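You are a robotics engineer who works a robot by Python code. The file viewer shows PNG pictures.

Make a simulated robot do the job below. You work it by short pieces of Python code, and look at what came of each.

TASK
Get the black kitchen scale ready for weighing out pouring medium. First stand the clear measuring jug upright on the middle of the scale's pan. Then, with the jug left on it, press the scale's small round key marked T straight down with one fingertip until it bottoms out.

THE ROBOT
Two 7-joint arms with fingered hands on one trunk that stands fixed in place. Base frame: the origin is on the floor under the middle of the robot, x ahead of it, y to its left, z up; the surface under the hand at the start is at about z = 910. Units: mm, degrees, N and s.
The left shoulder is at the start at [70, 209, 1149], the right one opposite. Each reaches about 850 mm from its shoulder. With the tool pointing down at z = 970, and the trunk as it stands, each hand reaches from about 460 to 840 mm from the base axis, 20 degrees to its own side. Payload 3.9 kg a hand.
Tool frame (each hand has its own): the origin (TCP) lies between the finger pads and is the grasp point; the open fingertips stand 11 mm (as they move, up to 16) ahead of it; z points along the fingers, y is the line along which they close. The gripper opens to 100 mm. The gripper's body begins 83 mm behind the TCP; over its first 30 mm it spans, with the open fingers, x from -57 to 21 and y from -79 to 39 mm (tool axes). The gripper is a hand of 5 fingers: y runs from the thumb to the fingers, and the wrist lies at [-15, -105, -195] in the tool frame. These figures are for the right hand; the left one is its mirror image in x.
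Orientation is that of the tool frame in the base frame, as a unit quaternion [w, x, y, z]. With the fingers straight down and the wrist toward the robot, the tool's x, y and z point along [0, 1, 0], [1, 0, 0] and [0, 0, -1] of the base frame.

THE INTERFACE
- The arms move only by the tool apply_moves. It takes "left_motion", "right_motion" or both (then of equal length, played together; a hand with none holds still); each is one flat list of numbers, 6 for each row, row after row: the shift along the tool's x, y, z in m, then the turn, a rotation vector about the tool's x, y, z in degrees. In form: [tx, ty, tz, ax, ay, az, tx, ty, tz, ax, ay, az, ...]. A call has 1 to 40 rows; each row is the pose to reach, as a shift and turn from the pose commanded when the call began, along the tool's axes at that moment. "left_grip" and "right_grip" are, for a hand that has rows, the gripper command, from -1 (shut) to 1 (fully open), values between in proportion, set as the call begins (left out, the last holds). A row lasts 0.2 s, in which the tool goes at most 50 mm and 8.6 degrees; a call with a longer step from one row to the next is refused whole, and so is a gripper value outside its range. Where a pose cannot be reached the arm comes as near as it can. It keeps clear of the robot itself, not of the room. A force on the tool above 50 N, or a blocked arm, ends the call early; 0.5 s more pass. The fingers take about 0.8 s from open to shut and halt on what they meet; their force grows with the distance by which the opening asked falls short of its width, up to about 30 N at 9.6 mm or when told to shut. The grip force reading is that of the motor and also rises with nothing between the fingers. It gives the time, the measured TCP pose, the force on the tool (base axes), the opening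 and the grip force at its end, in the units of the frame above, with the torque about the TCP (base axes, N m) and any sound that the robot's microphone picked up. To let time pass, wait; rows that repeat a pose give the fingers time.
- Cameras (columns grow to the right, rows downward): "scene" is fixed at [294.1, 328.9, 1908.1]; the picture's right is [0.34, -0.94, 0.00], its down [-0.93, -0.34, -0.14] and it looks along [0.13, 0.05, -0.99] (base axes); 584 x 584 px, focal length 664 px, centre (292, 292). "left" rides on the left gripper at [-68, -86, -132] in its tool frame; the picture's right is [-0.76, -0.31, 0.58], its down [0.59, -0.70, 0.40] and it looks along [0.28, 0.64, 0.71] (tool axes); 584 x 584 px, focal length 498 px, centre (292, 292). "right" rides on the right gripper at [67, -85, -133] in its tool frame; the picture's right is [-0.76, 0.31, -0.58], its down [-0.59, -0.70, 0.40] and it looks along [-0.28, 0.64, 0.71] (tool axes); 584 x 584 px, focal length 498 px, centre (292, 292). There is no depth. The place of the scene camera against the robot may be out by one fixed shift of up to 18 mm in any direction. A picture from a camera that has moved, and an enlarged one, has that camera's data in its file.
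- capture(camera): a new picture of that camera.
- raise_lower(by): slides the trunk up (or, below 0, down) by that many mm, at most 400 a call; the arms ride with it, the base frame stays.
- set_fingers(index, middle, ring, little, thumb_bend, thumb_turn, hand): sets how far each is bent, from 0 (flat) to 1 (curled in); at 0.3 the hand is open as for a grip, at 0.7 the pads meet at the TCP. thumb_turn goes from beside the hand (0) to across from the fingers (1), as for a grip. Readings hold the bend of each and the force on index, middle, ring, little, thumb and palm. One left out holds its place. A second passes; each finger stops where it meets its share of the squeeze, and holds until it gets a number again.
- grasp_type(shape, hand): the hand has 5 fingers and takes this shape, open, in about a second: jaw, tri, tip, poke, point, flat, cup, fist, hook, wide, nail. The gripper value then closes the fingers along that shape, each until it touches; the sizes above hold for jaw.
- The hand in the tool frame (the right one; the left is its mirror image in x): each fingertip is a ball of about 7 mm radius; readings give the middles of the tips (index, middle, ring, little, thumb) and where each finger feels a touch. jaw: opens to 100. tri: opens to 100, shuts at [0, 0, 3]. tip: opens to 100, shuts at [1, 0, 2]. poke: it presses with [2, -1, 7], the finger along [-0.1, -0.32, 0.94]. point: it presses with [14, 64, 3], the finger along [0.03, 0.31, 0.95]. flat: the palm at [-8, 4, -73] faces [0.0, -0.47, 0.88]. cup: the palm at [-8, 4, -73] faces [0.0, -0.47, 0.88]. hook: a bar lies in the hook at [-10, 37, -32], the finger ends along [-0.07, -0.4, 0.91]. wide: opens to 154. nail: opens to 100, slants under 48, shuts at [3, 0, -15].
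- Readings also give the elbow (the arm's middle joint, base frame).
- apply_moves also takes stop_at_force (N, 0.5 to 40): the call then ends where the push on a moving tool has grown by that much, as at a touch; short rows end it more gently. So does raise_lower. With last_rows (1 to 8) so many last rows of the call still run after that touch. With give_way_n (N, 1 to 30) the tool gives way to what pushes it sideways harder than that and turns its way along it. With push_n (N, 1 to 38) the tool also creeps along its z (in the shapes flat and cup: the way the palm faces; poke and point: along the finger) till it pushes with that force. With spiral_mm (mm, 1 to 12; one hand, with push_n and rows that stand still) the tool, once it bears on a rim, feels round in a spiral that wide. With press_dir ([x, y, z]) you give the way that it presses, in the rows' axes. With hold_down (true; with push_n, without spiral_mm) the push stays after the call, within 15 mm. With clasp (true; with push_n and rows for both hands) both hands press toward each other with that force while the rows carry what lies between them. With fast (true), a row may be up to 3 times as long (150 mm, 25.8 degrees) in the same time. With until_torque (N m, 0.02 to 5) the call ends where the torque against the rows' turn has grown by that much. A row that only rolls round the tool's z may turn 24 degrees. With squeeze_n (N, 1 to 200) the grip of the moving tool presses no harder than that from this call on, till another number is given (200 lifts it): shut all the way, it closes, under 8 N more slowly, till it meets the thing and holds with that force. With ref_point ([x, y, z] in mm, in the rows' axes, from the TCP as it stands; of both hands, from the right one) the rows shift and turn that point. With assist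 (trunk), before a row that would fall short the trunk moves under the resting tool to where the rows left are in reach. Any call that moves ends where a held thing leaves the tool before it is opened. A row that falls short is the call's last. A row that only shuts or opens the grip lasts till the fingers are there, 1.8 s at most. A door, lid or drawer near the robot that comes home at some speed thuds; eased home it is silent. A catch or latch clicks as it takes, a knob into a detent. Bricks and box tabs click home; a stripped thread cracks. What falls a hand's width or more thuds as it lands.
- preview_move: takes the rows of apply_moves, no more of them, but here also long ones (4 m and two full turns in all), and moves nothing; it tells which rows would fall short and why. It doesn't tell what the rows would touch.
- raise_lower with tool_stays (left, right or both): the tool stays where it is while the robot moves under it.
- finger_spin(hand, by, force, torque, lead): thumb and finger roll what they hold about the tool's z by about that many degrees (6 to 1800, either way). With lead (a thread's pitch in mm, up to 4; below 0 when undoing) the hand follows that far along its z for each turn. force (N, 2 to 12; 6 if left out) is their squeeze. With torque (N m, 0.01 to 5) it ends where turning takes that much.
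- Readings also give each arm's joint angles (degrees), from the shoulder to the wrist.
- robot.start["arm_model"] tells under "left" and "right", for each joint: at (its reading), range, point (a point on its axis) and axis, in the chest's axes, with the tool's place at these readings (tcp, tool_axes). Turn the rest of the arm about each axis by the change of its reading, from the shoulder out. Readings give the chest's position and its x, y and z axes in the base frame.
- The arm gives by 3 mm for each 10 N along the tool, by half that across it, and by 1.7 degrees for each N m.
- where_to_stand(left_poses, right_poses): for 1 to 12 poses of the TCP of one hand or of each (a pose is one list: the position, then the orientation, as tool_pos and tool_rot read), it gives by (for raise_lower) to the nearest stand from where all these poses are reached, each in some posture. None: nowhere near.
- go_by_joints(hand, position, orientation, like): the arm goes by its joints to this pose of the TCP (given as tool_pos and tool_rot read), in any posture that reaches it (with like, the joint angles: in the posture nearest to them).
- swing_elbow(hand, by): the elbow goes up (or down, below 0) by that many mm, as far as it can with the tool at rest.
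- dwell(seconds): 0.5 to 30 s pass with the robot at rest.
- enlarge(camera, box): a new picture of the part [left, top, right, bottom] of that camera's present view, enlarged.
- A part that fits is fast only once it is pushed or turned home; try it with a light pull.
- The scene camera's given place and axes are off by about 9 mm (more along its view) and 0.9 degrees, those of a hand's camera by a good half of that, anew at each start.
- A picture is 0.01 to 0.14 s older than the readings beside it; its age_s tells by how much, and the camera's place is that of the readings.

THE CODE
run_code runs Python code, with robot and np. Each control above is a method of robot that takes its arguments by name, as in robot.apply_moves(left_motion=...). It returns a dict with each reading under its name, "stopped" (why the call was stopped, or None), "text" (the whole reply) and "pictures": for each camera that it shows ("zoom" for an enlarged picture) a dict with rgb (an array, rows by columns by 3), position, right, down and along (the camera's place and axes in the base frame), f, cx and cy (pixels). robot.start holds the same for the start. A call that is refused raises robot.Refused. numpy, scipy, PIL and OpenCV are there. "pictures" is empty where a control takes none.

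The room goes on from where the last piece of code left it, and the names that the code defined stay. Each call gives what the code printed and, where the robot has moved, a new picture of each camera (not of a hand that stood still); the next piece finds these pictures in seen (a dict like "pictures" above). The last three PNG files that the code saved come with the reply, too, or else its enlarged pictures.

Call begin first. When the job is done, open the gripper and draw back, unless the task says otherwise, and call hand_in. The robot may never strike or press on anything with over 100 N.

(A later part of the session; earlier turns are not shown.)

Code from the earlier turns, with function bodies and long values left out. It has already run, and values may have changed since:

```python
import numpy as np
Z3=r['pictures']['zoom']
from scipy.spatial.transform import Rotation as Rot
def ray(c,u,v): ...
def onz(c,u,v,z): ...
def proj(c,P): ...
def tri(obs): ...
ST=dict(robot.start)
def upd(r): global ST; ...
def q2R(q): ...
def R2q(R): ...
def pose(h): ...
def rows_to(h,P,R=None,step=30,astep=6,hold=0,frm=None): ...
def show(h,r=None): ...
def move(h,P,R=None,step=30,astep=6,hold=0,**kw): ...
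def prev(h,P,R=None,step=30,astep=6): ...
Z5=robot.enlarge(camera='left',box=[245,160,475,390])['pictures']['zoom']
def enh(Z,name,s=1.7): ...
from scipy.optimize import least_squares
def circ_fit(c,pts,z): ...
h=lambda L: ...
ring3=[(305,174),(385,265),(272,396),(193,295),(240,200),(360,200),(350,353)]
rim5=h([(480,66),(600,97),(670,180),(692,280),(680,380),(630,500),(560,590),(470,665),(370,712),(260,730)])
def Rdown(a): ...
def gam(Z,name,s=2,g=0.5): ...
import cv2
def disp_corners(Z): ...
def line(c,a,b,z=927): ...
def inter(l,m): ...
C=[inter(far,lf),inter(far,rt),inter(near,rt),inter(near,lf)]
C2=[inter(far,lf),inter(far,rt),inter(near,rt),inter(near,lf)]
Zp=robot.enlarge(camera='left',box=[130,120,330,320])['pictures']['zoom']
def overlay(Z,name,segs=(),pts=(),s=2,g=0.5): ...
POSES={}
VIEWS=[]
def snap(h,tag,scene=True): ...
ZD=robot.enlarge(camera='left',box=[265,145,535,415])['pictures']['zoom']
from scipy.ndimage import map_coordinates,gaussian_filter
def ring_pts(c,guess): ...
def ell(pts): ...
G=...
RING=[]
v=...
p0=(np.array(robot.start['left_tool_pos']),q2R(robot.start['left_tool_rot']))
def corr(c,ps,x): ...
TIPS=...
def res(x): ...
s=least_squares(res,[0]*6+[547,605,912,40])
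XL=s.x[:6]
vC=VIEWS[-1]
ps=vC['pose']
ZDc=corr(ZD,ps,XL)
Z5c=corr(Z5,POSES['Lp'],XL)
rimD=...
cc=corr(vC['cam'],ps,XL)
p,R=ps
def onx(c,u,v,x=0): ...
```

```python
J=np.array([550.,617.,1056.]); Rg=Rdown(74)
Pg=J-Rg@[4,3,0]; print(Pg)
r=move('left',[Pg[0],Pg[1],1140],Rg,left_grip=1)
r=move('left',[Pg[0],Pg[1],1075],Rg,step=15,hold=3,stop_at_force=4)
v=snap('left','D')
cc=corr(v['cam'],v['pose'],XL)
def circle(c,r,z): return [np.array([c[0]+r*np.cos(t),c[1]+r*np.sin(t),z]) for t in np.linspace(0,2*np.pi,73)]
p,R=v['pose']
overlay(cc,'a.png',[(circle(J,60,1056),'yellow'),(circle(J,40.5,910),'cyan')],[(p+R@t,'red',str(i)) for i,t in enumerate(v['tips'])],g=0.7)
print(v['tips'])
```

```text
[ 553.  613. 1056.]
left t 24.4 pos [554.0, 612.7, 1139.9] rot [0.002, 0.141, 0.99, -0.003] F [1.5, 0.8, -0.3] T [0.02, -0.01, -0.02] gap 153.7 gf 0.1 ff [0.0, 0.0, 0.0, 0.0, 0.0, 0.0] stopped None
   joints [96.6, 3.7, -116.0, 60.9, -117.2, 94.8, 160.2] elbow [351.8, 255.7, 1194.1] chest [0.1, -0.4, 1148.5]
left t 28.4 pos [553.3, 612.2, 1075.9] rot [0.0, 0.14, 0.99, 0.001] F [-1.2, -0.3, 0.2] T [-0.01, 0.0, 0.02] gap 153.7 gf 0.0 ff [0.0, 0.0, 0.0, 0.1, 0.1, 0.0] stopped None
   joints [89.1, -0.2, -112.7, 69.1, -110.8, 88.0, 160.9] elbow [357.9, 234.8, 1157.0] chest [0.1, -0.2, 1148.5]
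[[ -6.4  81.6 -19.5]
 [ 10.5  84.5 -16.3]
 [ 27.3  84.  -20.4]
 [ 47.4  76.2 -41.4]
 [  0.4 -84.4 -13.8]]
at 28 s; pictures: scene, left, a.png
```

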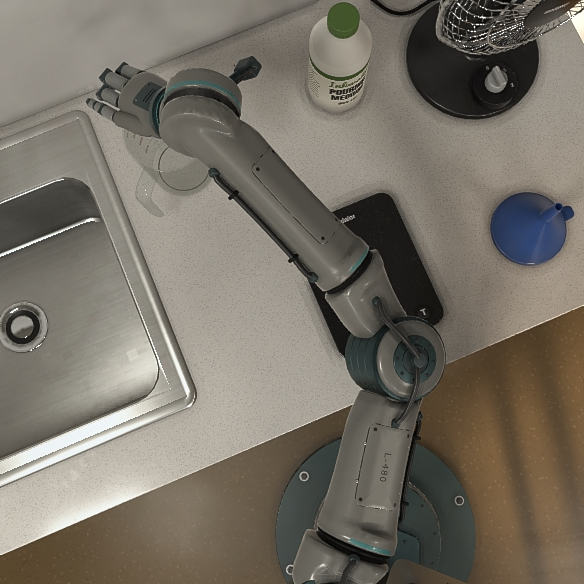

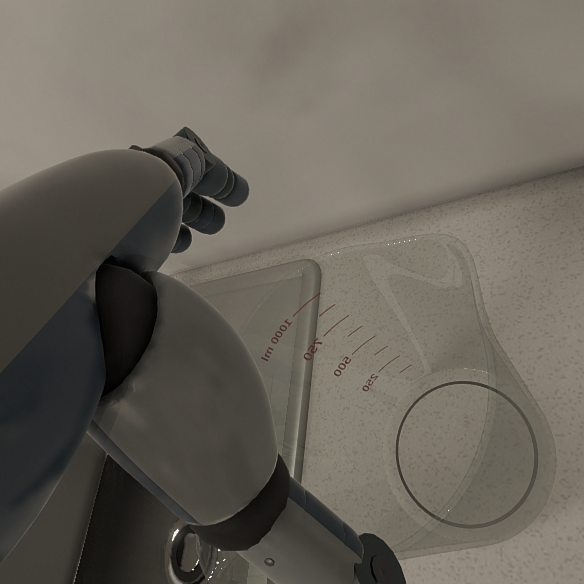

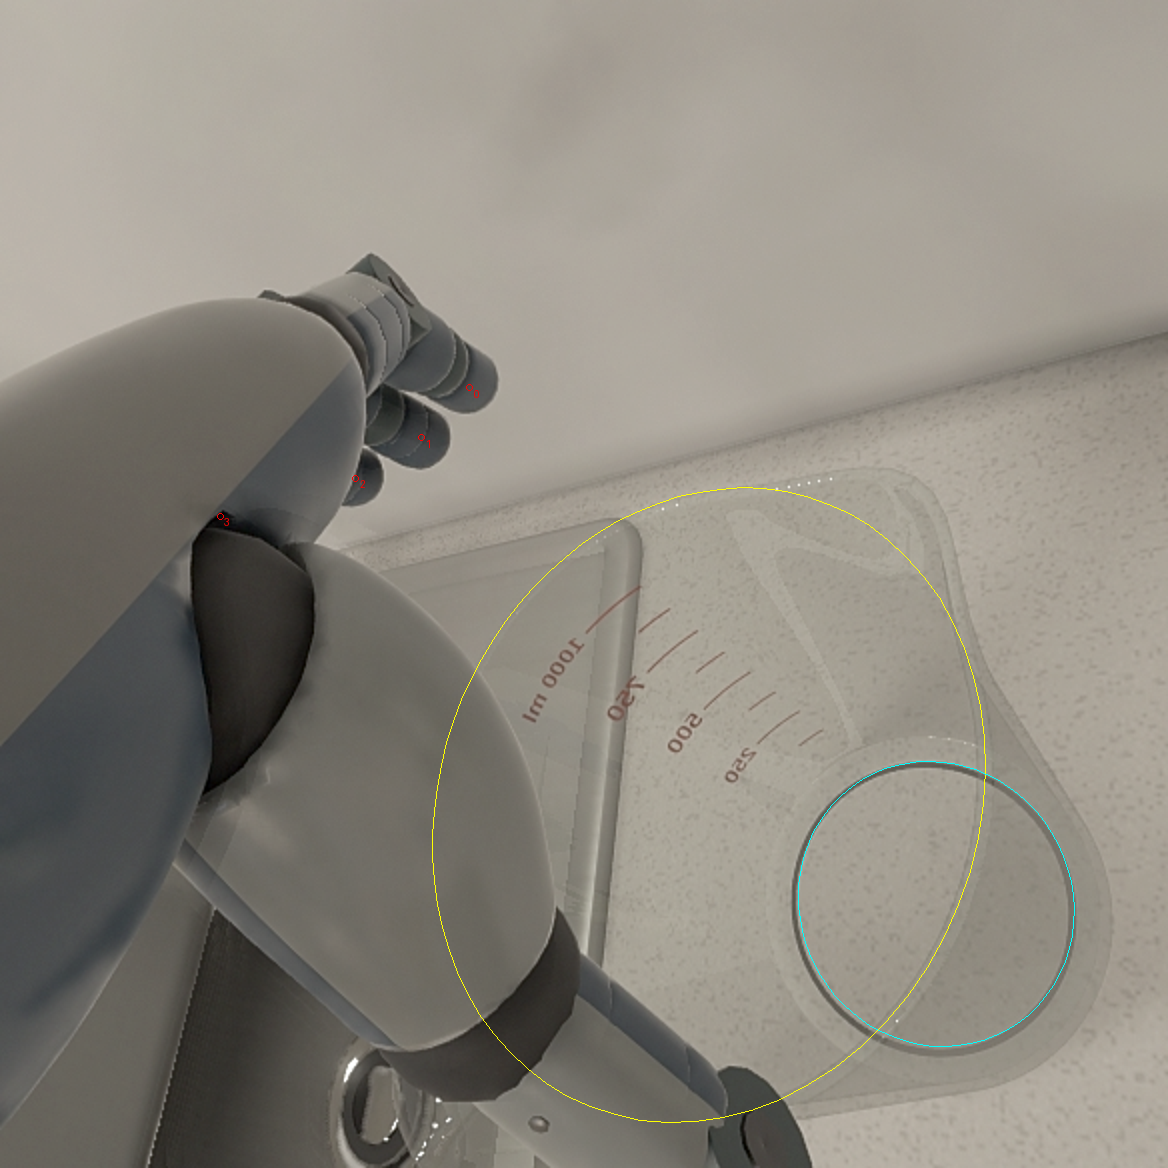

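```python
Pg=np.array([552.5,612,1034])
r=move('left',Pg,Rg,step=8,hold=3,stop_at_force=3)
F0=np.array(ST['left_ft_force'])
def grip(h,g,n=3,**kw):
    r=upd(robot.apply_moves(**{h+'_motion':[0]*6*n,h+'_grip':g},**kw)); show(h); print('   tips',r[h+'_fingertips']); return r
r=grip('left',0.8,5); F0=np.array(ST['left_ft_force'])
r=grip('left',0.68)
print(r['text'])
```

```text
left t 30.8 pos [551.5, 612.1, 1032.9] rot [0.0, 0.14, 0.99, 0.001] F [0.0, -0.1, -0.3] T [0.03, -0.02, 0.04] gap 153.7 gf 0.1 ff [0.0, 0.0, 0.0, 0.0, 0.1, 0.1] stopped None
   joints [84.8, -1.7, -110.6, 72.0, -106.6, 83.9, 162.2] elbow [355.8, 226.5, 1134.3] chest [0.1, -0.2, 1148.5]
left t 32.9 pos [552.1, 611.9, 1034.2] rot [-0.001, 0.14, 0.99, 0.002] F [0.5, -0.3, 2.3] T [0.05, -0.02, 0.01] gap 137.1 gf 0.4 ff [1.1, 0.5, 0.0, 0.0, 2.2, 0.0] stopped None
   joints [84.8, -1.8, -110.6, 72.1, -106.7, 83.9, 162.2] elbow [355.8, 226.5, 1134.3] chest [-0.2, -0.7, 1148.5]
   tips [[-5.7, 76.5, -13.5], [11.2, 75.4, -8.7], [27.0, 75.1, -12.8], [44.4, 66.0, -30.4], [0.1, -76.5, -9.9]]
left t 34.0 pos [552.1, 611.7, 1034.4] rot [-0.001, 0.14, 0.99, 0.002] F [0.0, -0.9, 3.1] T [0.06, 0.01, 0.0] gap 136.7 gf 4.8 ff [2.3, 1.4, 0.6, 0.1, 4.8, 0.0] stopped None
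   joints [84.8, -1.8, -110.6, 72.1, -106.7, 83.9, 162.2] elbow [355.8, 226.5, 1134.3] chest [-0.2, -0.7, 1148.5]
   tips [[-5.7, 76.5, -13.5], [11.0, 74.6, -8.6], [27.0, 75.0, -11.6], [43.3, 64.6, -29.2], [-0.4, -75.1, -6.9]]
time_s: 34.0
left_tool_pos: [552.1, 611.7, 1034.4]
left_tool_rot: [-0.001, 0.14, 0.99, 0.002]
left_ft_force: [0.0, -0.9, 3.1]
left_mean force: [-0.06, -0.9, 2.79]
left_wrist_torque: [0.06, 0.01, 0.0]
left_finger_gap: 136.7
left_gripper_force: 4.8
left_shape: wide
left_bend: [0.17, 0.19, 0.18, 0.13, 0.0, 1.0]
left_finger forces: [2.3, 1.4, 0.6, 0.1, 4.8, 0.0]
left_fingertips: [[-5.7, 76.5, -13.5], [11.0, 74.6, -8.6], [27.0, 75.0, -11.6], [43.3, 64.6, -29.2], [-0.4, -75.1, -6.9]]
left_touch: [[-4.8, 67.0, -19.6], [9.6, 68.4, -20.0], [24.8, 65.0, -19.6], -, [2.3, -49.9, -19.8]]
left_joint angles: [84.8, -1.8, -110.6, 72.1, -106.7, 83.9, 162.2]
left_elbow: [355.8, 226.5, 1134.3]
right_tool_pos: [420.6, -39.0, 1170.8]
right_tool_rot: [-0.001, 0.5, 0.866, 0.0]
right_ft_force: [0.2, -0.4, -0.4]
right_mean force: [0.13, -0.03, -0.11]
right_wrist_torque: [0.02, 0.02, -0.02]
right_finger_gap: 100.0
right_gripper_force: 0.1
right_shape: jaw
right_bend: [0.3, 0.3, 0.3, 0.3, 0.3, 0.98]
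right_finger forces: [0.0, 0.0, 0.1, 0.0, 0.0, 0.0]
right_fingertips: [[6.1, 54.8, 0.0], [-11.6, 56.9, 4.0], [-28.0, 56.0, -0.4], [-43.1, 51.9, -20.9], [0.1, -57.5, 2.9]]
right_joint angles: [116.3, 49.8, 103.3, 121.5, 65.7, 99.2, -163.8]
right_elbow: [255.0, -409.9, 1248.8]
left joints allow a turn about the tool's z of: [100.0, -10.0]
trunk travel left (down, up): [-790.0, 50.0]
chest position: [-0.2, -0.7, 1148.5]
chest axes: [[1.0, 0.0, 0.0003], [0.0, 1.0, 0.0005], [-0.0003, -0.0005, 1.0]]
at 34 s; pictures: scene, left
```

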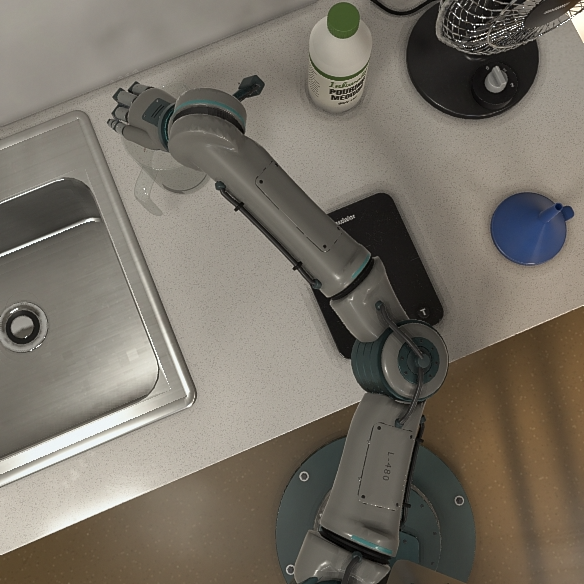

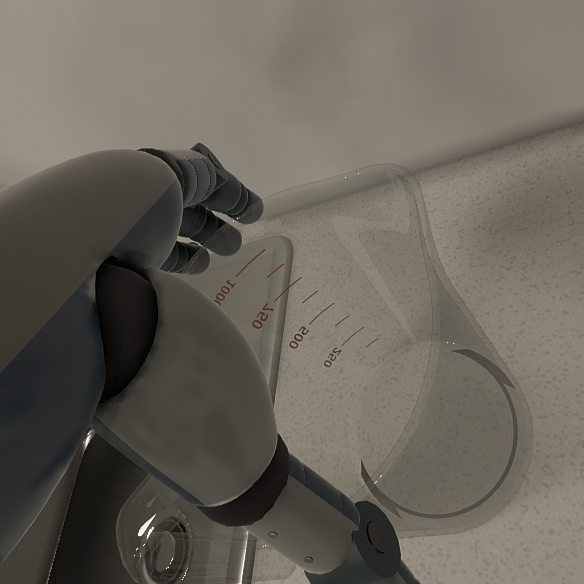

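```python
def still(h,n=4,**kw):
    r=upd(robot.apply_moves(**{h+'_motion':[0]*6*n},**kw)); 
    print(h,'pos',r[h+'_tool_pos'],'meanF',r.get(h+'_mean force'),'T',r[h+'_wrist_torque'],'gap',r[h+'_finger_gap'],'gf',r[h+'_gripper_force'],'ff',r[h+'_finger forces'],'touch',r.get(h+'_touch'),r['stopped']); return r
def rel(h,d,n=2,hold=0,**kw):
    p,R=pose(h); dd=R.T@np.array(d,float)/1000
    rows=[list(dd*i/n)+[0,0,0] for i in range(1,n+1)]; rows+=[rows[-1]]*hold
    r=upd(robot.apply_moves(**{h+'_motion':[float(x) for q in rows for x in q]},**kw))
    print(h,'pos',r[h+'_tool_pos'],'F',r.get(h+'_mean force',r[h+'_ft_force']),'T',r[h+'_wrist_torque'],'gap',r[h+'_finger_gap'],'gf',r[h+'_gripper_force'],'ff',r[h+'_finger forces'],'touch',r.get(h+'_touch'),r['stopped'],[l for l in r['text'].split('\n') if 'sound' in l or 'heard' in l]); return r
r=rel('left',-5*Rg[:,1],n=3,hold=4)
v=snap('left','E',False); gam(v['cam'],'a.png',1,0.7)
r=rel('left',[0,0,2],n=2,hold=4)
r=rel('left',[0,0,2],n=2,hold=4)
```

```text
left pos [550.6, 607.8, 1034.1] F [0.38, 1.01, 3.74] T [0.1, -0.02, 0.03] gap 136.0 gf 5.6 ff [2.6, 2.0, 1.6, 0.0, 3.9, 0.0] touch [[-5.0, 67.0, -19.7], [9.7, 67.7, -20.1], [24.9, 65.3, -19.7], None, [1.5, -50.5, -20.0]] None []
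left pos [551.1, 606.7, 1035.1] F [0.32, 0.54, 1.17] T [0.05, 0.0, -0.04] gap 136.4 gf 4.6 ff [2.1, 1.9, 1.2, 0.1, 3.7, 0.0] touch [[-4.6, 66.5, -19.5], [10.1, 66.4, -19.1], [24.5, 65.2, -19.1], None, [2.6, -50.4, -19.7]] None []
left pos [549.8, 607.5, 1037.0] F [0.26, -0.37, -0.5] T [0.0, 0.02, 0.01] gap 136.2 gf 5.1 ff [1.4, 1.2, 1.8, 0.0, 3.8, 0.0] touch [[-5.3, 66.9, -17.4], [10.1, 66.9, -17.6], [25.7, 63.3, -18.1], None, [0.2, -49.3, -19.5]] None []
at 39 s; pictures: scene, left, a.png
```

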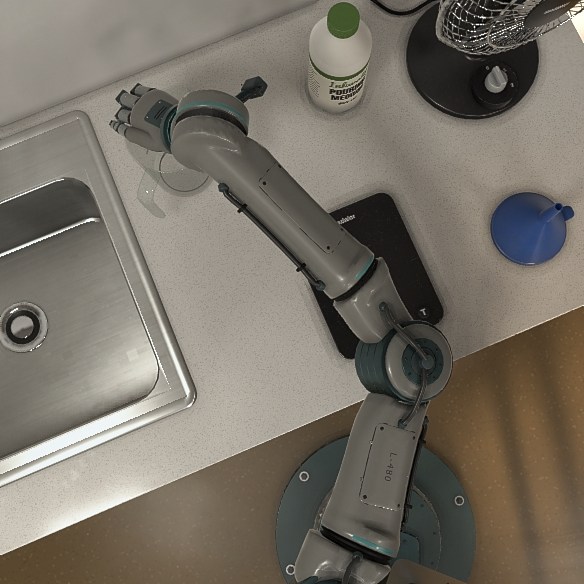

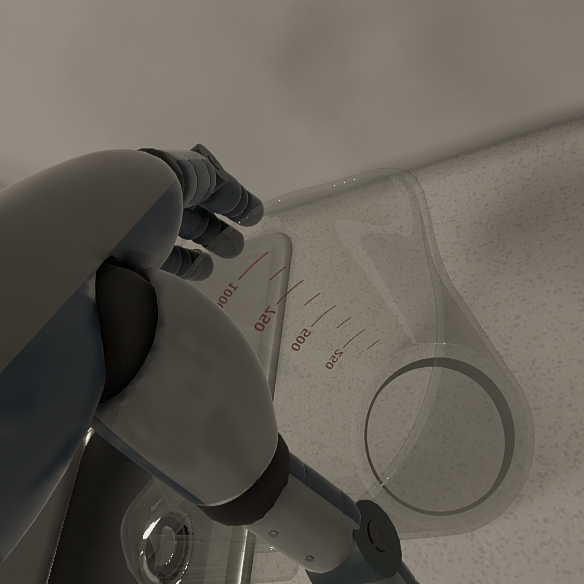

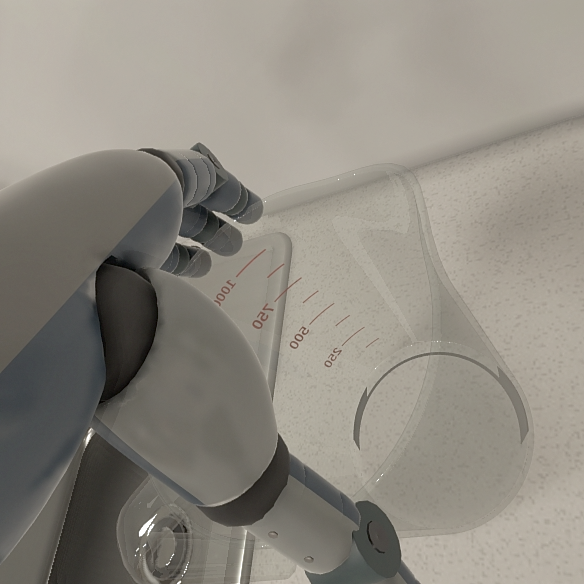

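```python
for i in range(3):
    r=rel('left',[0,0,2.5],n=2,hold=4)
r=still('left',8)
```

```text
left pos [550.9, 607.5, 1039.4] F [0.0, 0.19, 0.32] T [-0.03, -0.02, -0.02] gap 134.6 gf 4.9 ff [0.6, 1.1, 1.1, 0.1, 1.9, 0.0] touch [[-4.1, 66.2, -15.6], [10.7, 64.9, -16.2], [24.3, 62.6, -16.0], None, [2.0, -51.8, -15.2]] None []
left pos [550.1, 607.6, 1042.5] F [0.3, -1.6, 0.5] T [0.06, 0.02, 0.01] gap 127.9 gf 11.5 ff [2.3, 0.5, 0.1, 0.0, 3.4, 0.0] touch [[-5.2, 61.8, -13.2], [10.7, 62.2, -12.8], None, None, [2.9, -55.3, -14.4]] stopped in row 3 (left hand): the held thing left the tool; the commanded pose is now the measured one []
left pos [550.5, 608.5, 1043.2] F [0.6, 0.46, 0.24] T [-0.02, 0.01, 0.01] gap 128.7 gf 0.1 ff [0.0, 0.1, 0.0, 0.1, 0.0, 0.0] touch None stopped in row 4 (left hand): the held thing left the tool; the commanded pose is now the measured one []
left pos [550.4, 608.5, 1043.2] meanF [-0.02, -0.18, -0.21] T [0.01, 0.02, 0.0] gap 130.6 gf 0.2 ff [0.0, 0.1, 0.0, 0.1, 0.0, 0.0] touch None None
at 44 s; pictures: scene, left
```

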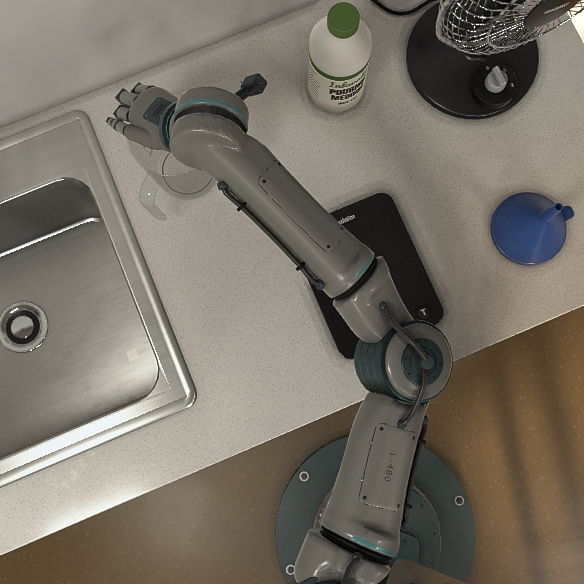

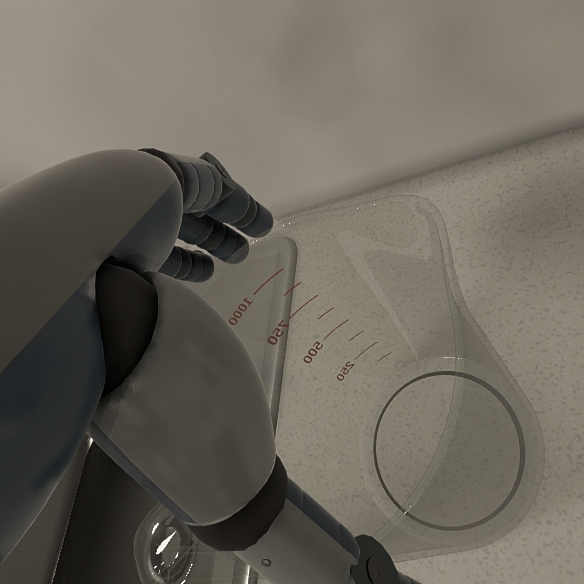

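```python
r=grip('left',1,4)
r=move('left',[550.4,608.5,1100],Rg,step=15)
r=upd(robot.grasp_type(shape='jaw',hand='left'))
r=move('left',[440,540,1110],Rdown(70),hold=3)
v=snap('left','F'); gam(v['cam'],'a.png',2,0.7)
```

```text
left t 45.8 pos [550.5, 608.5, 1043.2] rot [-0.001, 0.14, 0.99, 0.001] F [-0.3, -0.2, -0.3] T [0.01, 0.02, 0.01] gap 152.6 gf 0.1 ff [0.1, 0.0, 0.0, 0.0, 0.0, 0.0] stopped None
   joints [85.7, -2.6, -111.0, 72.9, -107.8, 85.0, 161.4] elbow [359.3, 224.5, 1135.6] chest [0.1, -0.2, 1148.5]
   tips [[-6.0, 83.0, -21.6], [11.2, 84.6, -15.7], [28.1, 83.7, -18.6], [47.5, 75.9, -42.2], [0.6, -83.5, -13.6]]
left t 47.1 pos [551.1, 607.5, 1100.4] rot [-0.001, 0.14, 0.99, 0.001] F [-0.2, -0.3, 0.5] T [-0.01, 0.01, -0.01] gap 152.6 gf 0.0 ff [0.0, 0.1, 0.1, 0.1, 0.0, 0.0] stopped None
   joints [91.9, -0.3, -113.5, 68.3, -113.7, 90.2, 160.0] elbow [358.8, 233.1, 1167.9] chest [-0.0, -0.2, 1148.5]
left t 49.9 pos [440.3, 540.2, 1108.9] rot [0.001, 0.171, 0.985, 0.001] F [-0.6, 1.2, 0.8] T [0.04, -0.02, 0.0] gap 100.0 gf 0.2 ff [0.0, 0.0, 0.0, 0.0, 0.0, 0.1] stopped None
   joints [93.4, -19.8, -112.3, 105.1, -115.9, 90.8, 136.5] elbow [349.8, 137.5, 1175.2] chest [-0.1, -0.5, 1148.5]
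at 50 s; pictures: scene, left, a.png
```

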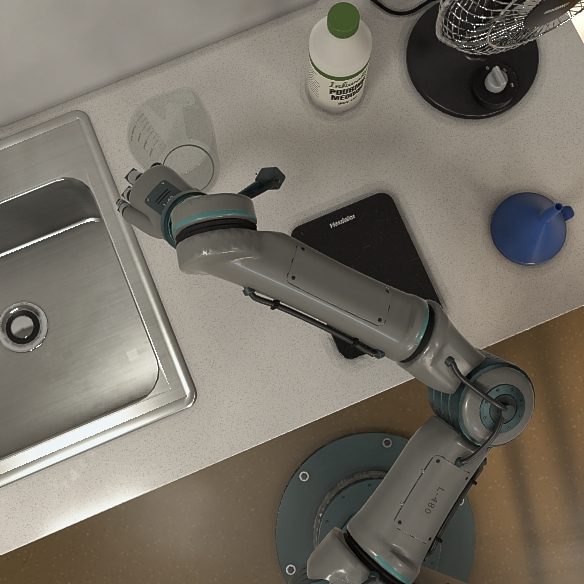

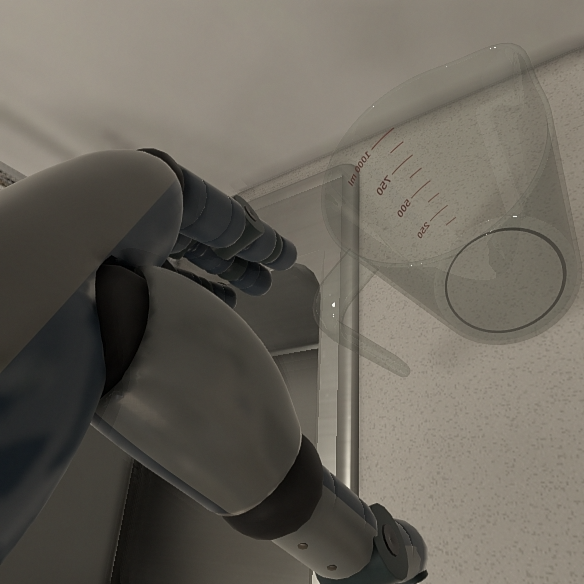

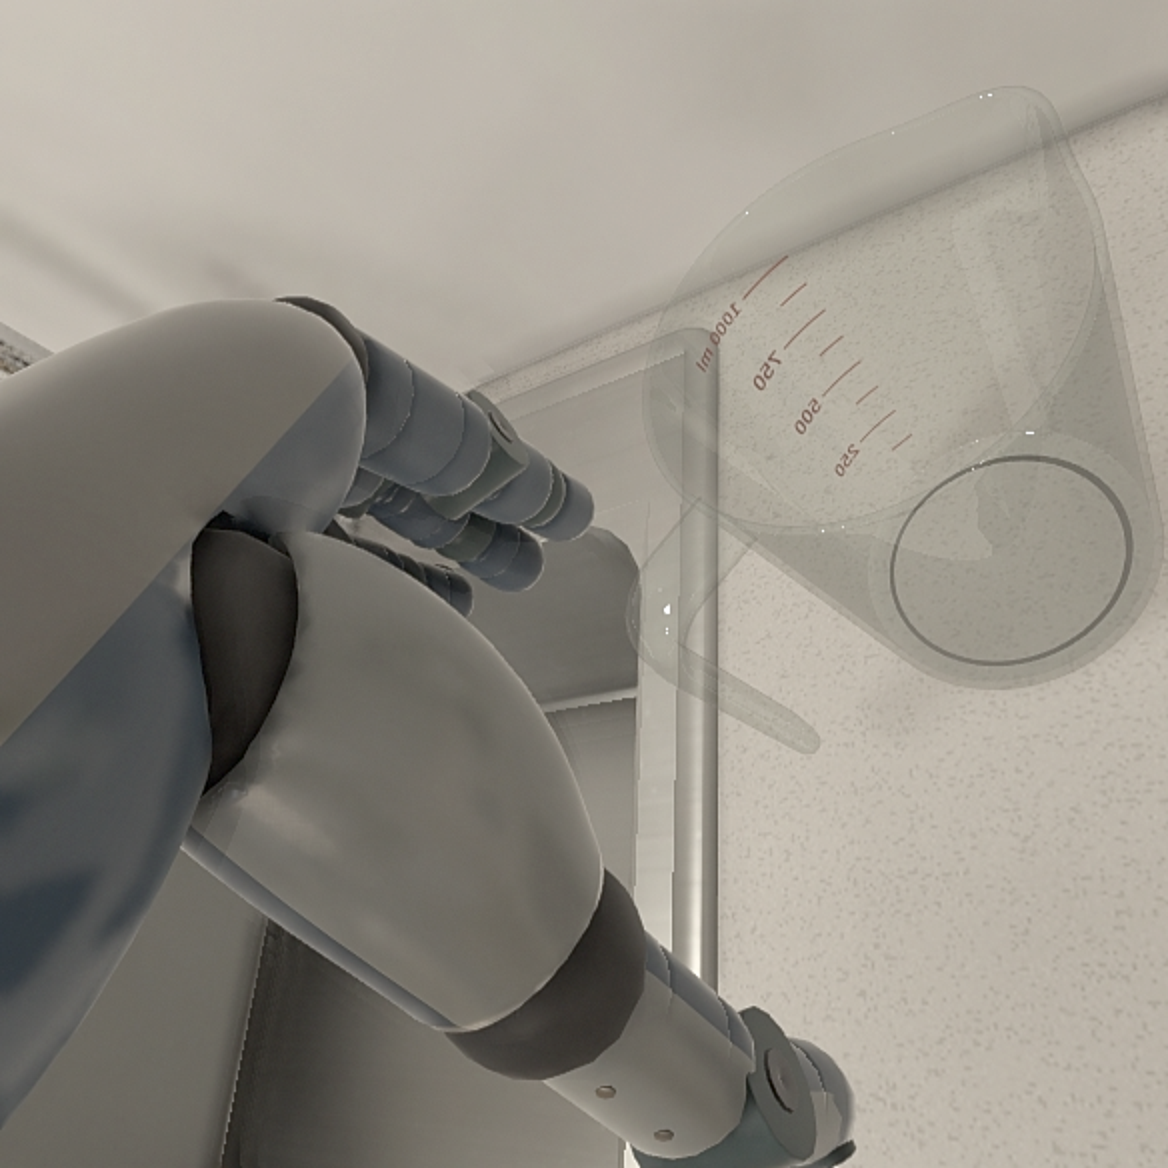

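```python
ZF=robot.enlarge(camera='left',box=[290,220,450,380])['pictures']['zoom']; enh(ZF,'a.png',2)
vF=VIEWS[-1]
pts=ring_pts(vF['cam'],ell([(512,229),(566,272),(500,332),(446,286),(470,243),(550,310)])); print(len(pts),circ_fit(corr(vF['cam'],vF['pose'],XL),pts,909))
prev('left',[420,520,1010],Rdown(70))
```

```text
36 (array([546.1, 610.4,  40.6]), np.float64(0.4918099467532784))
every row is in reach
left fingertips at the last pose, as now bent (base frame): [[444.0, 570.0, 1010.0], [429.0, 577.0, 1006.0], [413.0, 583.0, 1010.0], [398.0, 585.0, 1031.0], [399.0, 465.0, 1008.0]]
at 50 s; pictures: scene, a.png
```

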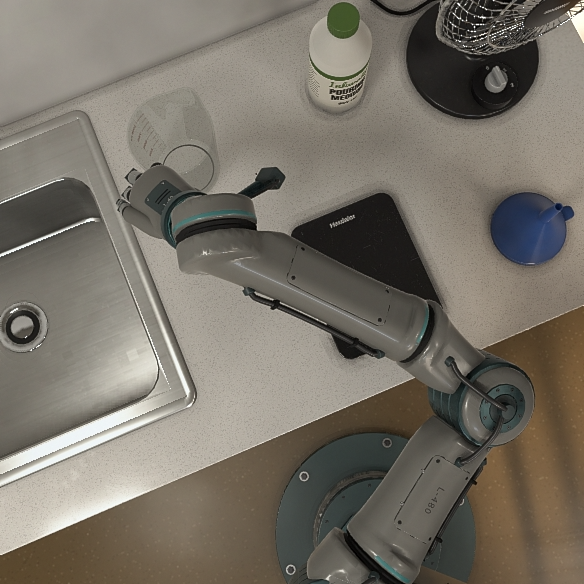

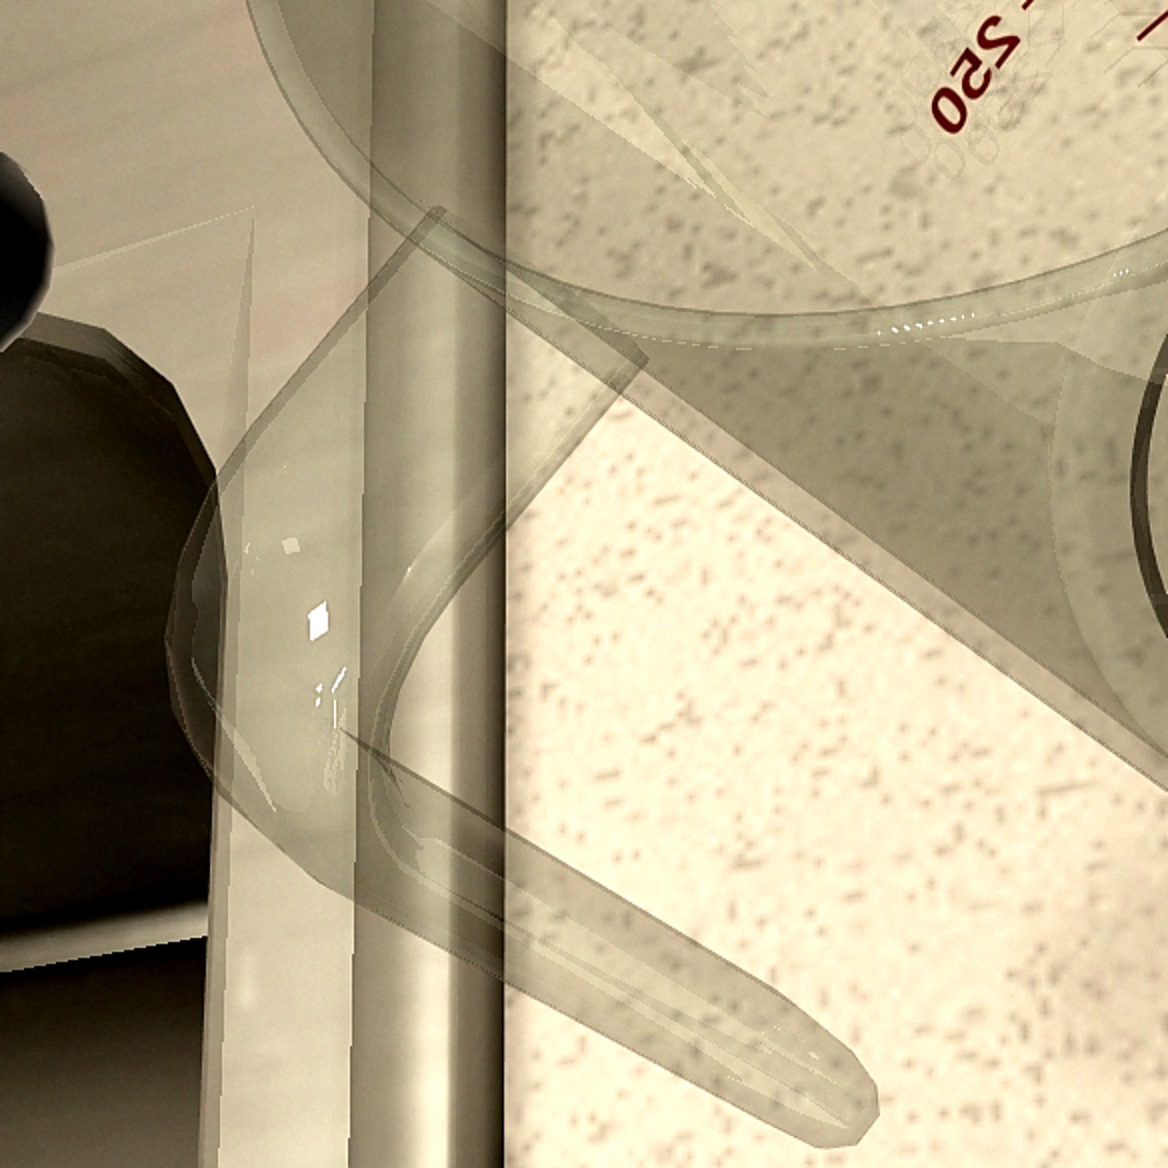

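```python
r=move('left',[420,490,1110],Rdown(65))
r=move('left',[420,490,1010],Rdown(65),hold=3)
v=snap('left','G',False); vG=v
uv=proj(corr(v['cam'],v['pose'],XL),[470,610,1000]); print(uv)
b=[int(uv[0]-100),int(max(0,uv[1]-100))]; ZG=robot.enlarge(camera='left',box=[b[0],b[1],b[0]+200,b[1]+200])['pictures']['zoom']; enh(ZG,'a.png',2)
```

```text
left t 50.9 pos [419.7, 490.7, 1110.1] rot [0.0, 0.218, 0.976, 0.0] F [-0.7, 0.7, 0.5] T [0.05, -0.02, 0.01] gap 100.0 gf 0.0 ff [0.0, 0.0, 0.1, 0.0, 0.0, 0.0] stopped None
   joints [80.8, -23.3, -125.3, 116.5, -114.7, 107.1, 122.6] elbow [342.0, 116.9, 1124.1] chest [-1.0, 0.7, 1151.3]
left t 52.4 pos [420.6, 489.4, 1010.0] rot [0.0, 0.218, 0.976, -0.001] F [0.8, -0.9, -0.4] T [0.0, 0.01, 0.0] gap 100.0 gf 0.0 ff [0.0, 0.0, 0.1, 0.0, 0.0, 0.0] stopped None
   joints [53.6, -18.3, -131.7, 122.9, -97.2, 115.7, 126.4] elbow [307.5, 138.7, 999.3] chest [0.9, -0.5, 1148.4]
[235.3 186.7]
at 52 s; pictures: scene, left, a.png
```

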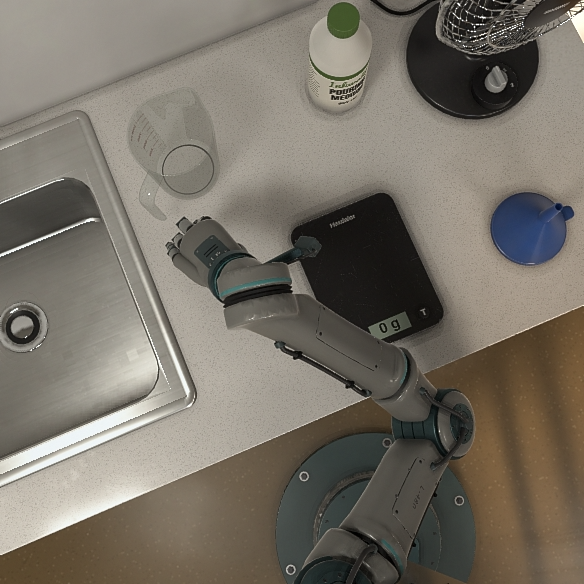

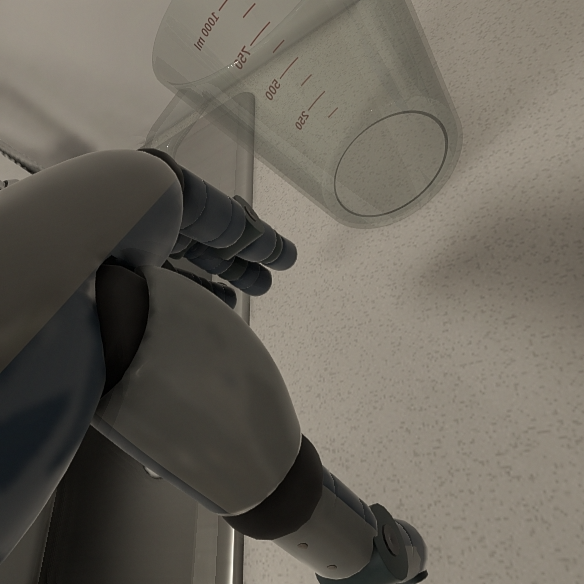

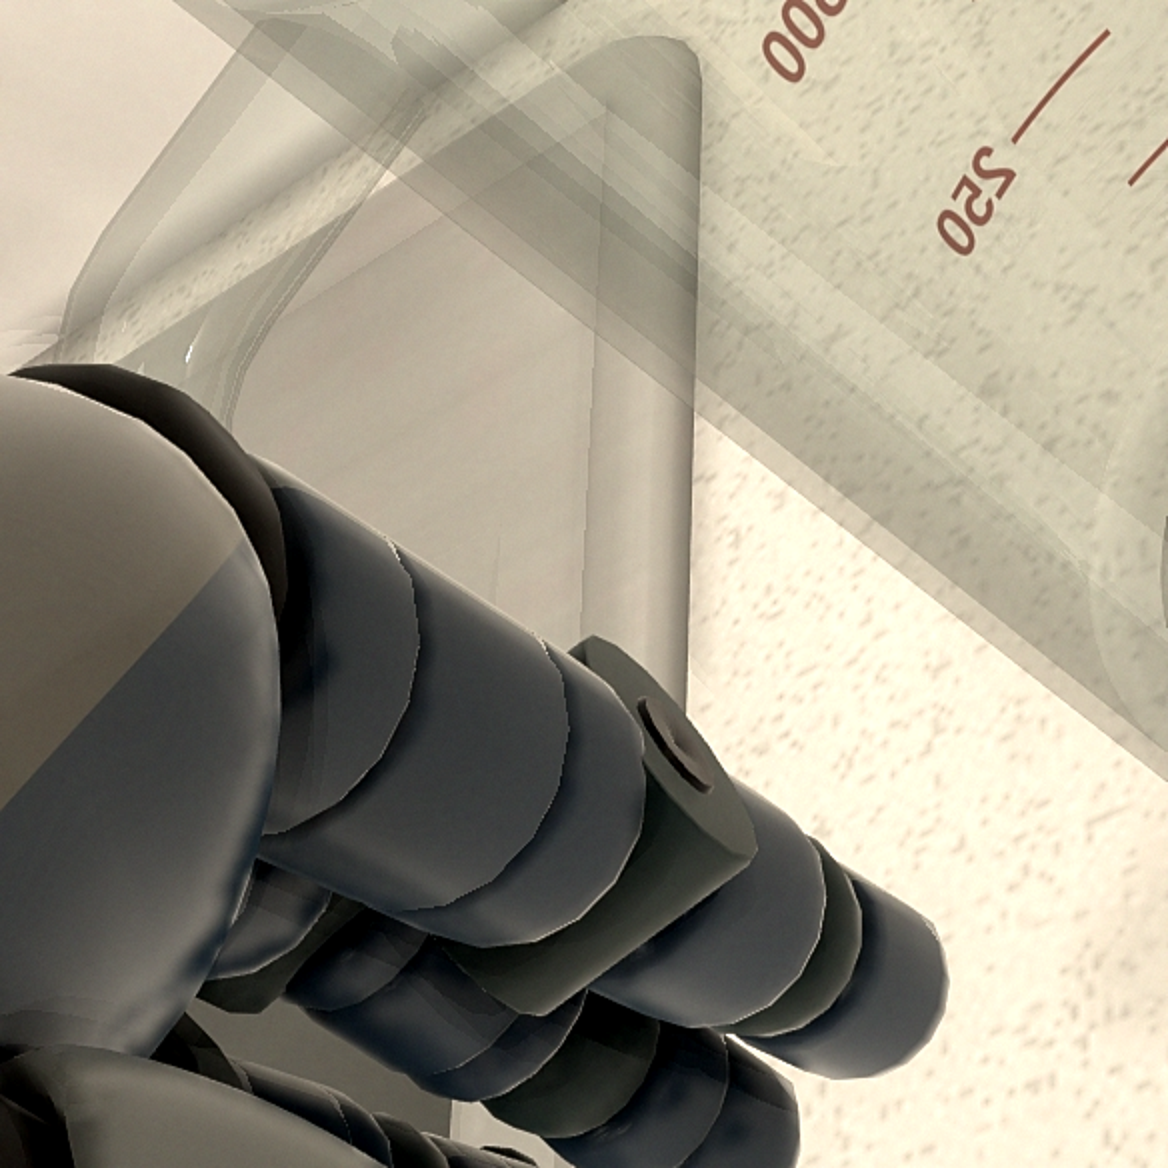

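```python
ZS=robot.enlarge(camera='scene',box=[95,80,245,230])['pictures']['zoom']; enh(ZS,'b.png',2)
pts=ring_pts(vG['cam'],ell([(412,110),(446,138),(365,215),(334,185),(362,130),(425,188)])); print(len(pts),circ_fit(corr(vG['cam'],vG['pose'],XL),pts,909))
RING2=[(vG['cam'],vG['pose'],pts)]
r=move('left',[420,500,1110],Rdown(55),hold=2)
print(ST['left_elbow'])
ZFc=corr(ZF,vF['pose'],XL)
def ony(c,u,v,y):
    o,d=ray(c,u,v); return o+d*(y-o[1])/d[1]
print('far top edge'); 
for uv in [(435,207),(330,335),(215,475),(175,570),(165,650)]: print(uv,ony(ZFc,uv[0]/2,uv[1]/2,622))
print('near low edge')
for uv in [(650,360),(510,525),(430,625),(392,710),(390,770)]: print(uv,ony(ZFc,uv[0]/2,uv[1]/2,601))
print('outer')
for uv in [(320,885),(500,985),(820,1145),(875,1115)]: print(uv,ony(ZFc,uv[0]/2,uv[1]/2,601),ony(ZFc,uv[0]/2,uv[1]/2,622))
print('inner')
for uv in [(345,730),(505,830),(780,985)]: print(uv,ony(ZFc,uv[0]/2,uv[1]/2,601),ony(ZFc,uv[0]/2,uv[1]/2,622))
```

```text
36 (array([546.8, 612.8,  40.7]), np.float64(0.5358405586403592))
left t 53.8 pos [419.5, 500.7, 1110.2] rot [0.001, 0.301, 0.954, -0.001] F [0.8, 0.2, 0.0] T [-0.04, 0.01, -0.03] gap 100.0 gf 0.0 ff [0.0, 0.1, 0.0, 0.0, 0.1, 0.0] stopped None
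   joints [75.2, -14.3, -130.3, 116.1, -110.6, 122.8, 105.3] elbow [351.9, 160.4, 1091.8] chest [0.2, 0.5, 1148.8]
[351.9, 160.4, 1091.8]
far top edge
(435, 207) [ 491.2  622.  1044.7]
(330, 335) [ 478.7  622.  1045.4]
(215, 475) [ 465.1  622.  1046.2]
(175, 570) [ 457.5  622.  1043.4]
(165, 650) [ 452.   622.  1038.8]
near low edge
(650, 360) [ 490.8  601.  1039.4]
(510, 525) [ 475.2  601.  1040.7]
(430, 625) [ 465.9  601.  1041.1]
(392, 710) [ 459.3  601.  1038.6]
(390, 770) [ 455.6  601.  1034.5]
outer
(320, 885) [ 445.6  601.  1032.8] [ 442.6  622.  1005.4]
(500, 985) [ 446.2  601.  1006.4] [443.3 622.  975.8]
(820, 1145) [448.9 601.  951.3] [446.4 622.  913.7]
(875, 1115) [453.9 601.  946.8] [452.1 622.  908.6]
inner
(345, 730) [ 456.2  601.  1041.5] [ 454.6  622.  1015.3]
(505, 830) [ 456.7  601.  1018.5] [455.1 622.  989.4]
(780, 985) [458.8 601.  973.3] [457.5 622.  938.5]
at 54 s; pictures: scene, left, b.png
```

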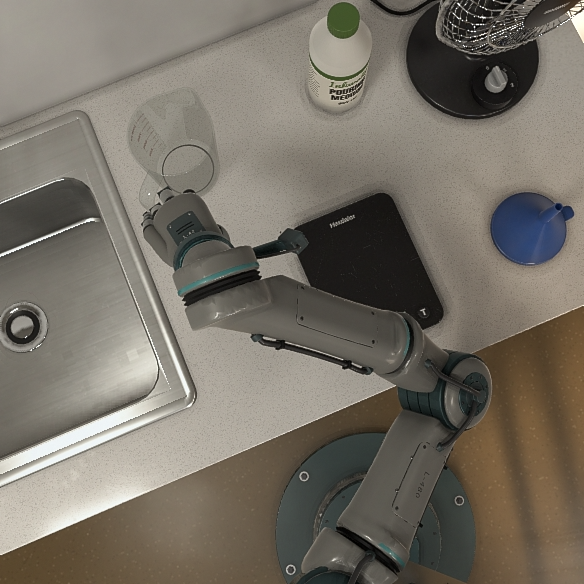

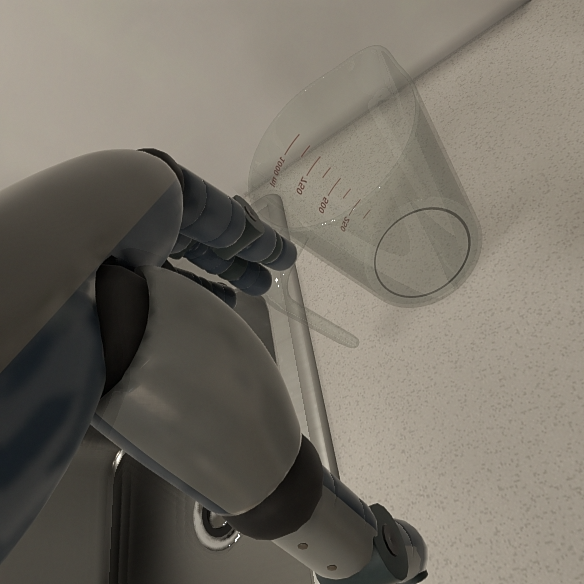

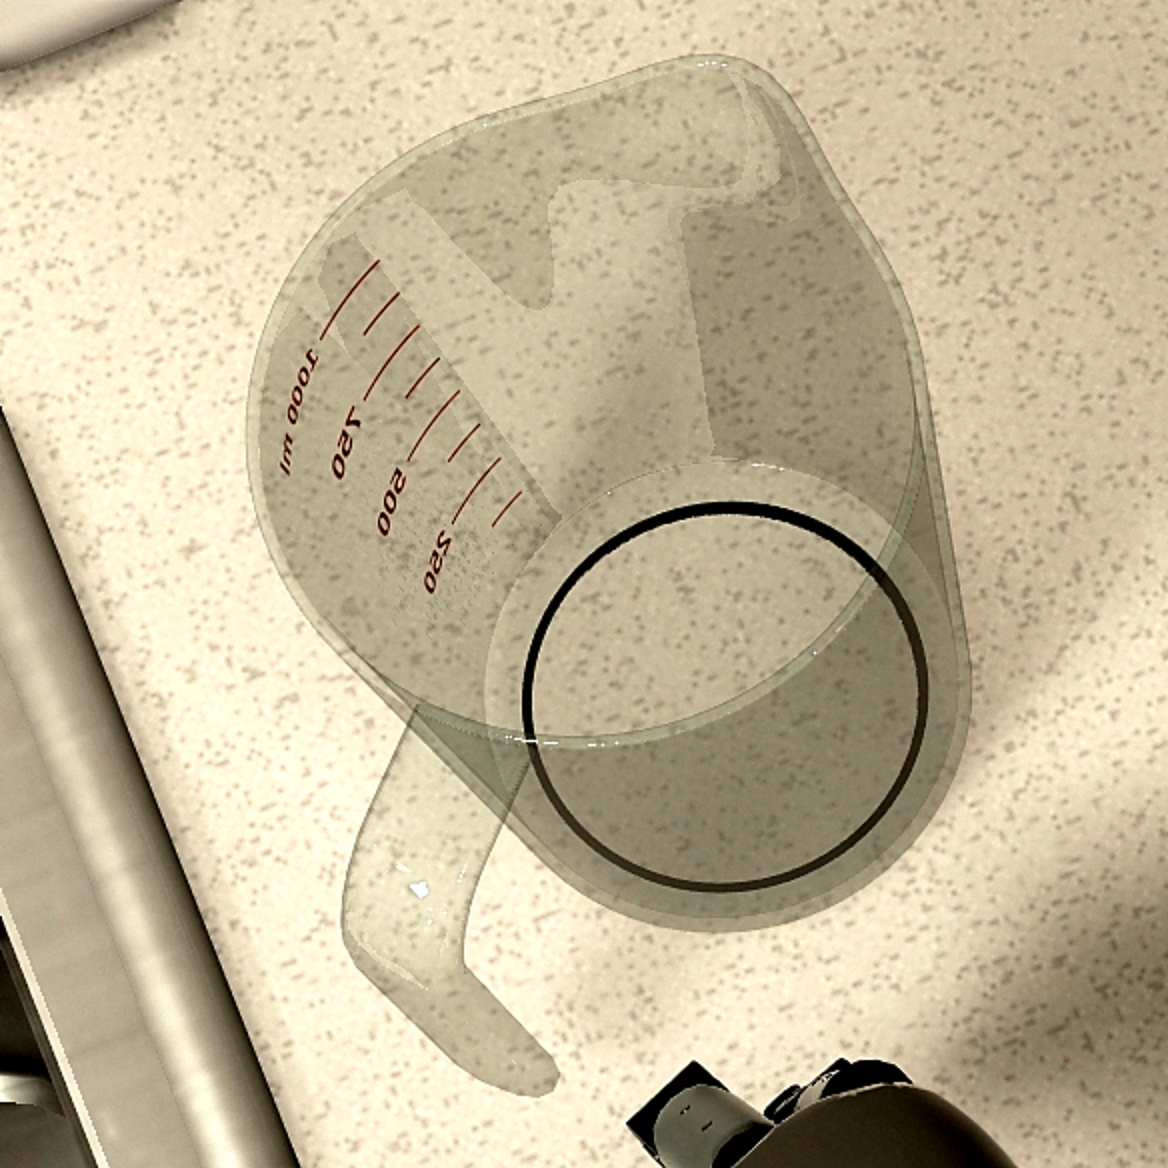

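```python
rimS=h([(246,420),(275,305),(350,200),(275,560),(365,675),(480,735),(600,747),(740,705),(855,610),(915,490),(922,390)])
for z in (1055,):
    cs=circ_fit(ZS,rimS,z); print(cs)
c0=cs[0][:2]
for uv in [(417,707),(527,767),(357,830),(478,875),(342,915),(463,940)]:
    q=onz(ZS,uv[0]/2,uv[1]/2,1043)[:2]-c0; print(uv,q)
print('spout',onz(ZS,735/2,60/2,1055)[:2]-c0)
print('scene x-axis check',C[1]-C[0],C2[1]-C2[0])
r=upd(robot.swing_elbow(hand='left',by=100)); show('left')
r=upd(robot.grasp_type(shape='tri',hand='left')); print(r['left_fingertips'],r['left_bend'])
r=grip('left',0.0); print(r['left_bend'])
r=grip('left',-0.56); print(r['left_bend'])
for a in (80,92):
    prev('left',[472,608,1100],Rdown(a))
```

```text
(array([556.5, 598. ,  58.3]), np.float64(0.3554252856868274))
(417, 707) [-54.6  12.3]
(527, 767) [-58.1  -9.6]
(357, 830) [-78.6  13.9]
(478, 875) [-79.   -8.7]
(342, 915) [-93.6  10.8]
(463, 940) [-90.7 -10.5]
spout [70.5 -0.6]
scene x-axis check [ 117.2 -120.1] [ 114.7 -122.6]
left t 54.9 pos [419.7, 500.5, 1110.3] rot [0.0, 0.301, 0.954, -0.001] F [-0.3, -0.5, -0.3] T [-0.01, -0.02, 0.0] gap 100.0 gf 0.1 ff [0.0, 0.0, 0.0, 0.0, 0.1, 0.0] stopped None
   joints [89.0, -23.3, -118.2, 116.1, -111.6, 103.6, 111.6] elbow [342.5, 119.7, 1157.5] chest [0.3, 0.5, 1148.5]
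[[-9.1, 56.1, -0.3], [9.3, 56.4, 3.3], [24.1, -15.3, -36.4], [36.1, -12.8, -40.5], [-0.2, -58.3, 3.2]] [0.3, 0.3, 0.91, 0.91, 0.3, 0.98]
left t 57.7 pos [419.4, 500.4, 1110.3] rot [0.0, 0.301, 0.954, 0.0] F [0.1, -0.5, -0.5] T [0.0, 0.01, -0.02] gap 50.0 gf 0.1 ff [0.0, 0.0, 0.0, 0.0, 0.0, 0.1] stopped None
   joints [88.9, -23.3, -118.2, 116.1, -111.5, 103.6, 111.6] elbow [342.5, 119.7, 1157.5] chest [-0.0, 0.4, 1148.6]
   tips [[-9.0, 32.0, 4.0], [9.2, 32.8, 3.8], [23.7, -17.5, -40.5], [33.7, -16.3, -49.0], [-0.4, -33.7, 3.3]]
[0.5, 0.5, 0.94, 0.96, 0.5, 1.0]
left t 59.2 pos [419.4, 500.4, 1110.3] rot [0.0, 0.301, 0.954, 0.0] F [-0.5, -0.7, 0.3] T [-0.01, 0.01, 0.02] gap 19.7 gf 0.0 ff [0.1, 0.0, 0.0, 0.0, 0.1, 0.1] stopped None
   joints [88.9, -23.3, -118.2, 116.1, -111.5, 103.6, 111.6] elbow [342.5, 119.7, 1157.5] chest [-0.0, 0.4, 1148.6]
   tips [[-8.7, 18.3, 4.4], [9.1, 17.8, 4.4], [23.7, -17.5, -40.5], [33.7, -16.3, -49.0], [-0.7, -18.7, 2.6]]
[0.61, 0.61, 0.94, 0.96, 0.63, 1.0]
every row is in reach
left fingertips at the last pose, as now bent (base frame): [[483.0, 623.0, 1096.0], [465.0, 627.0, 1096.0], [445.0, 595.0, 1141.0], [435.0, 597.0, 1149.0], [468.0, 589.0, 1097.0]]
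every row is in reach
left fingertips at the last pose, as now bent (base frame): [[479.0, 626.0, 1096.0], [461.0, 625.0, 1096.0], [448.0, 589.0, 1141.0], [438.0, 590.0, 1149.0], [472.0, 588.0, 1097.0]]
at 59 s; pictures: scene, left
```

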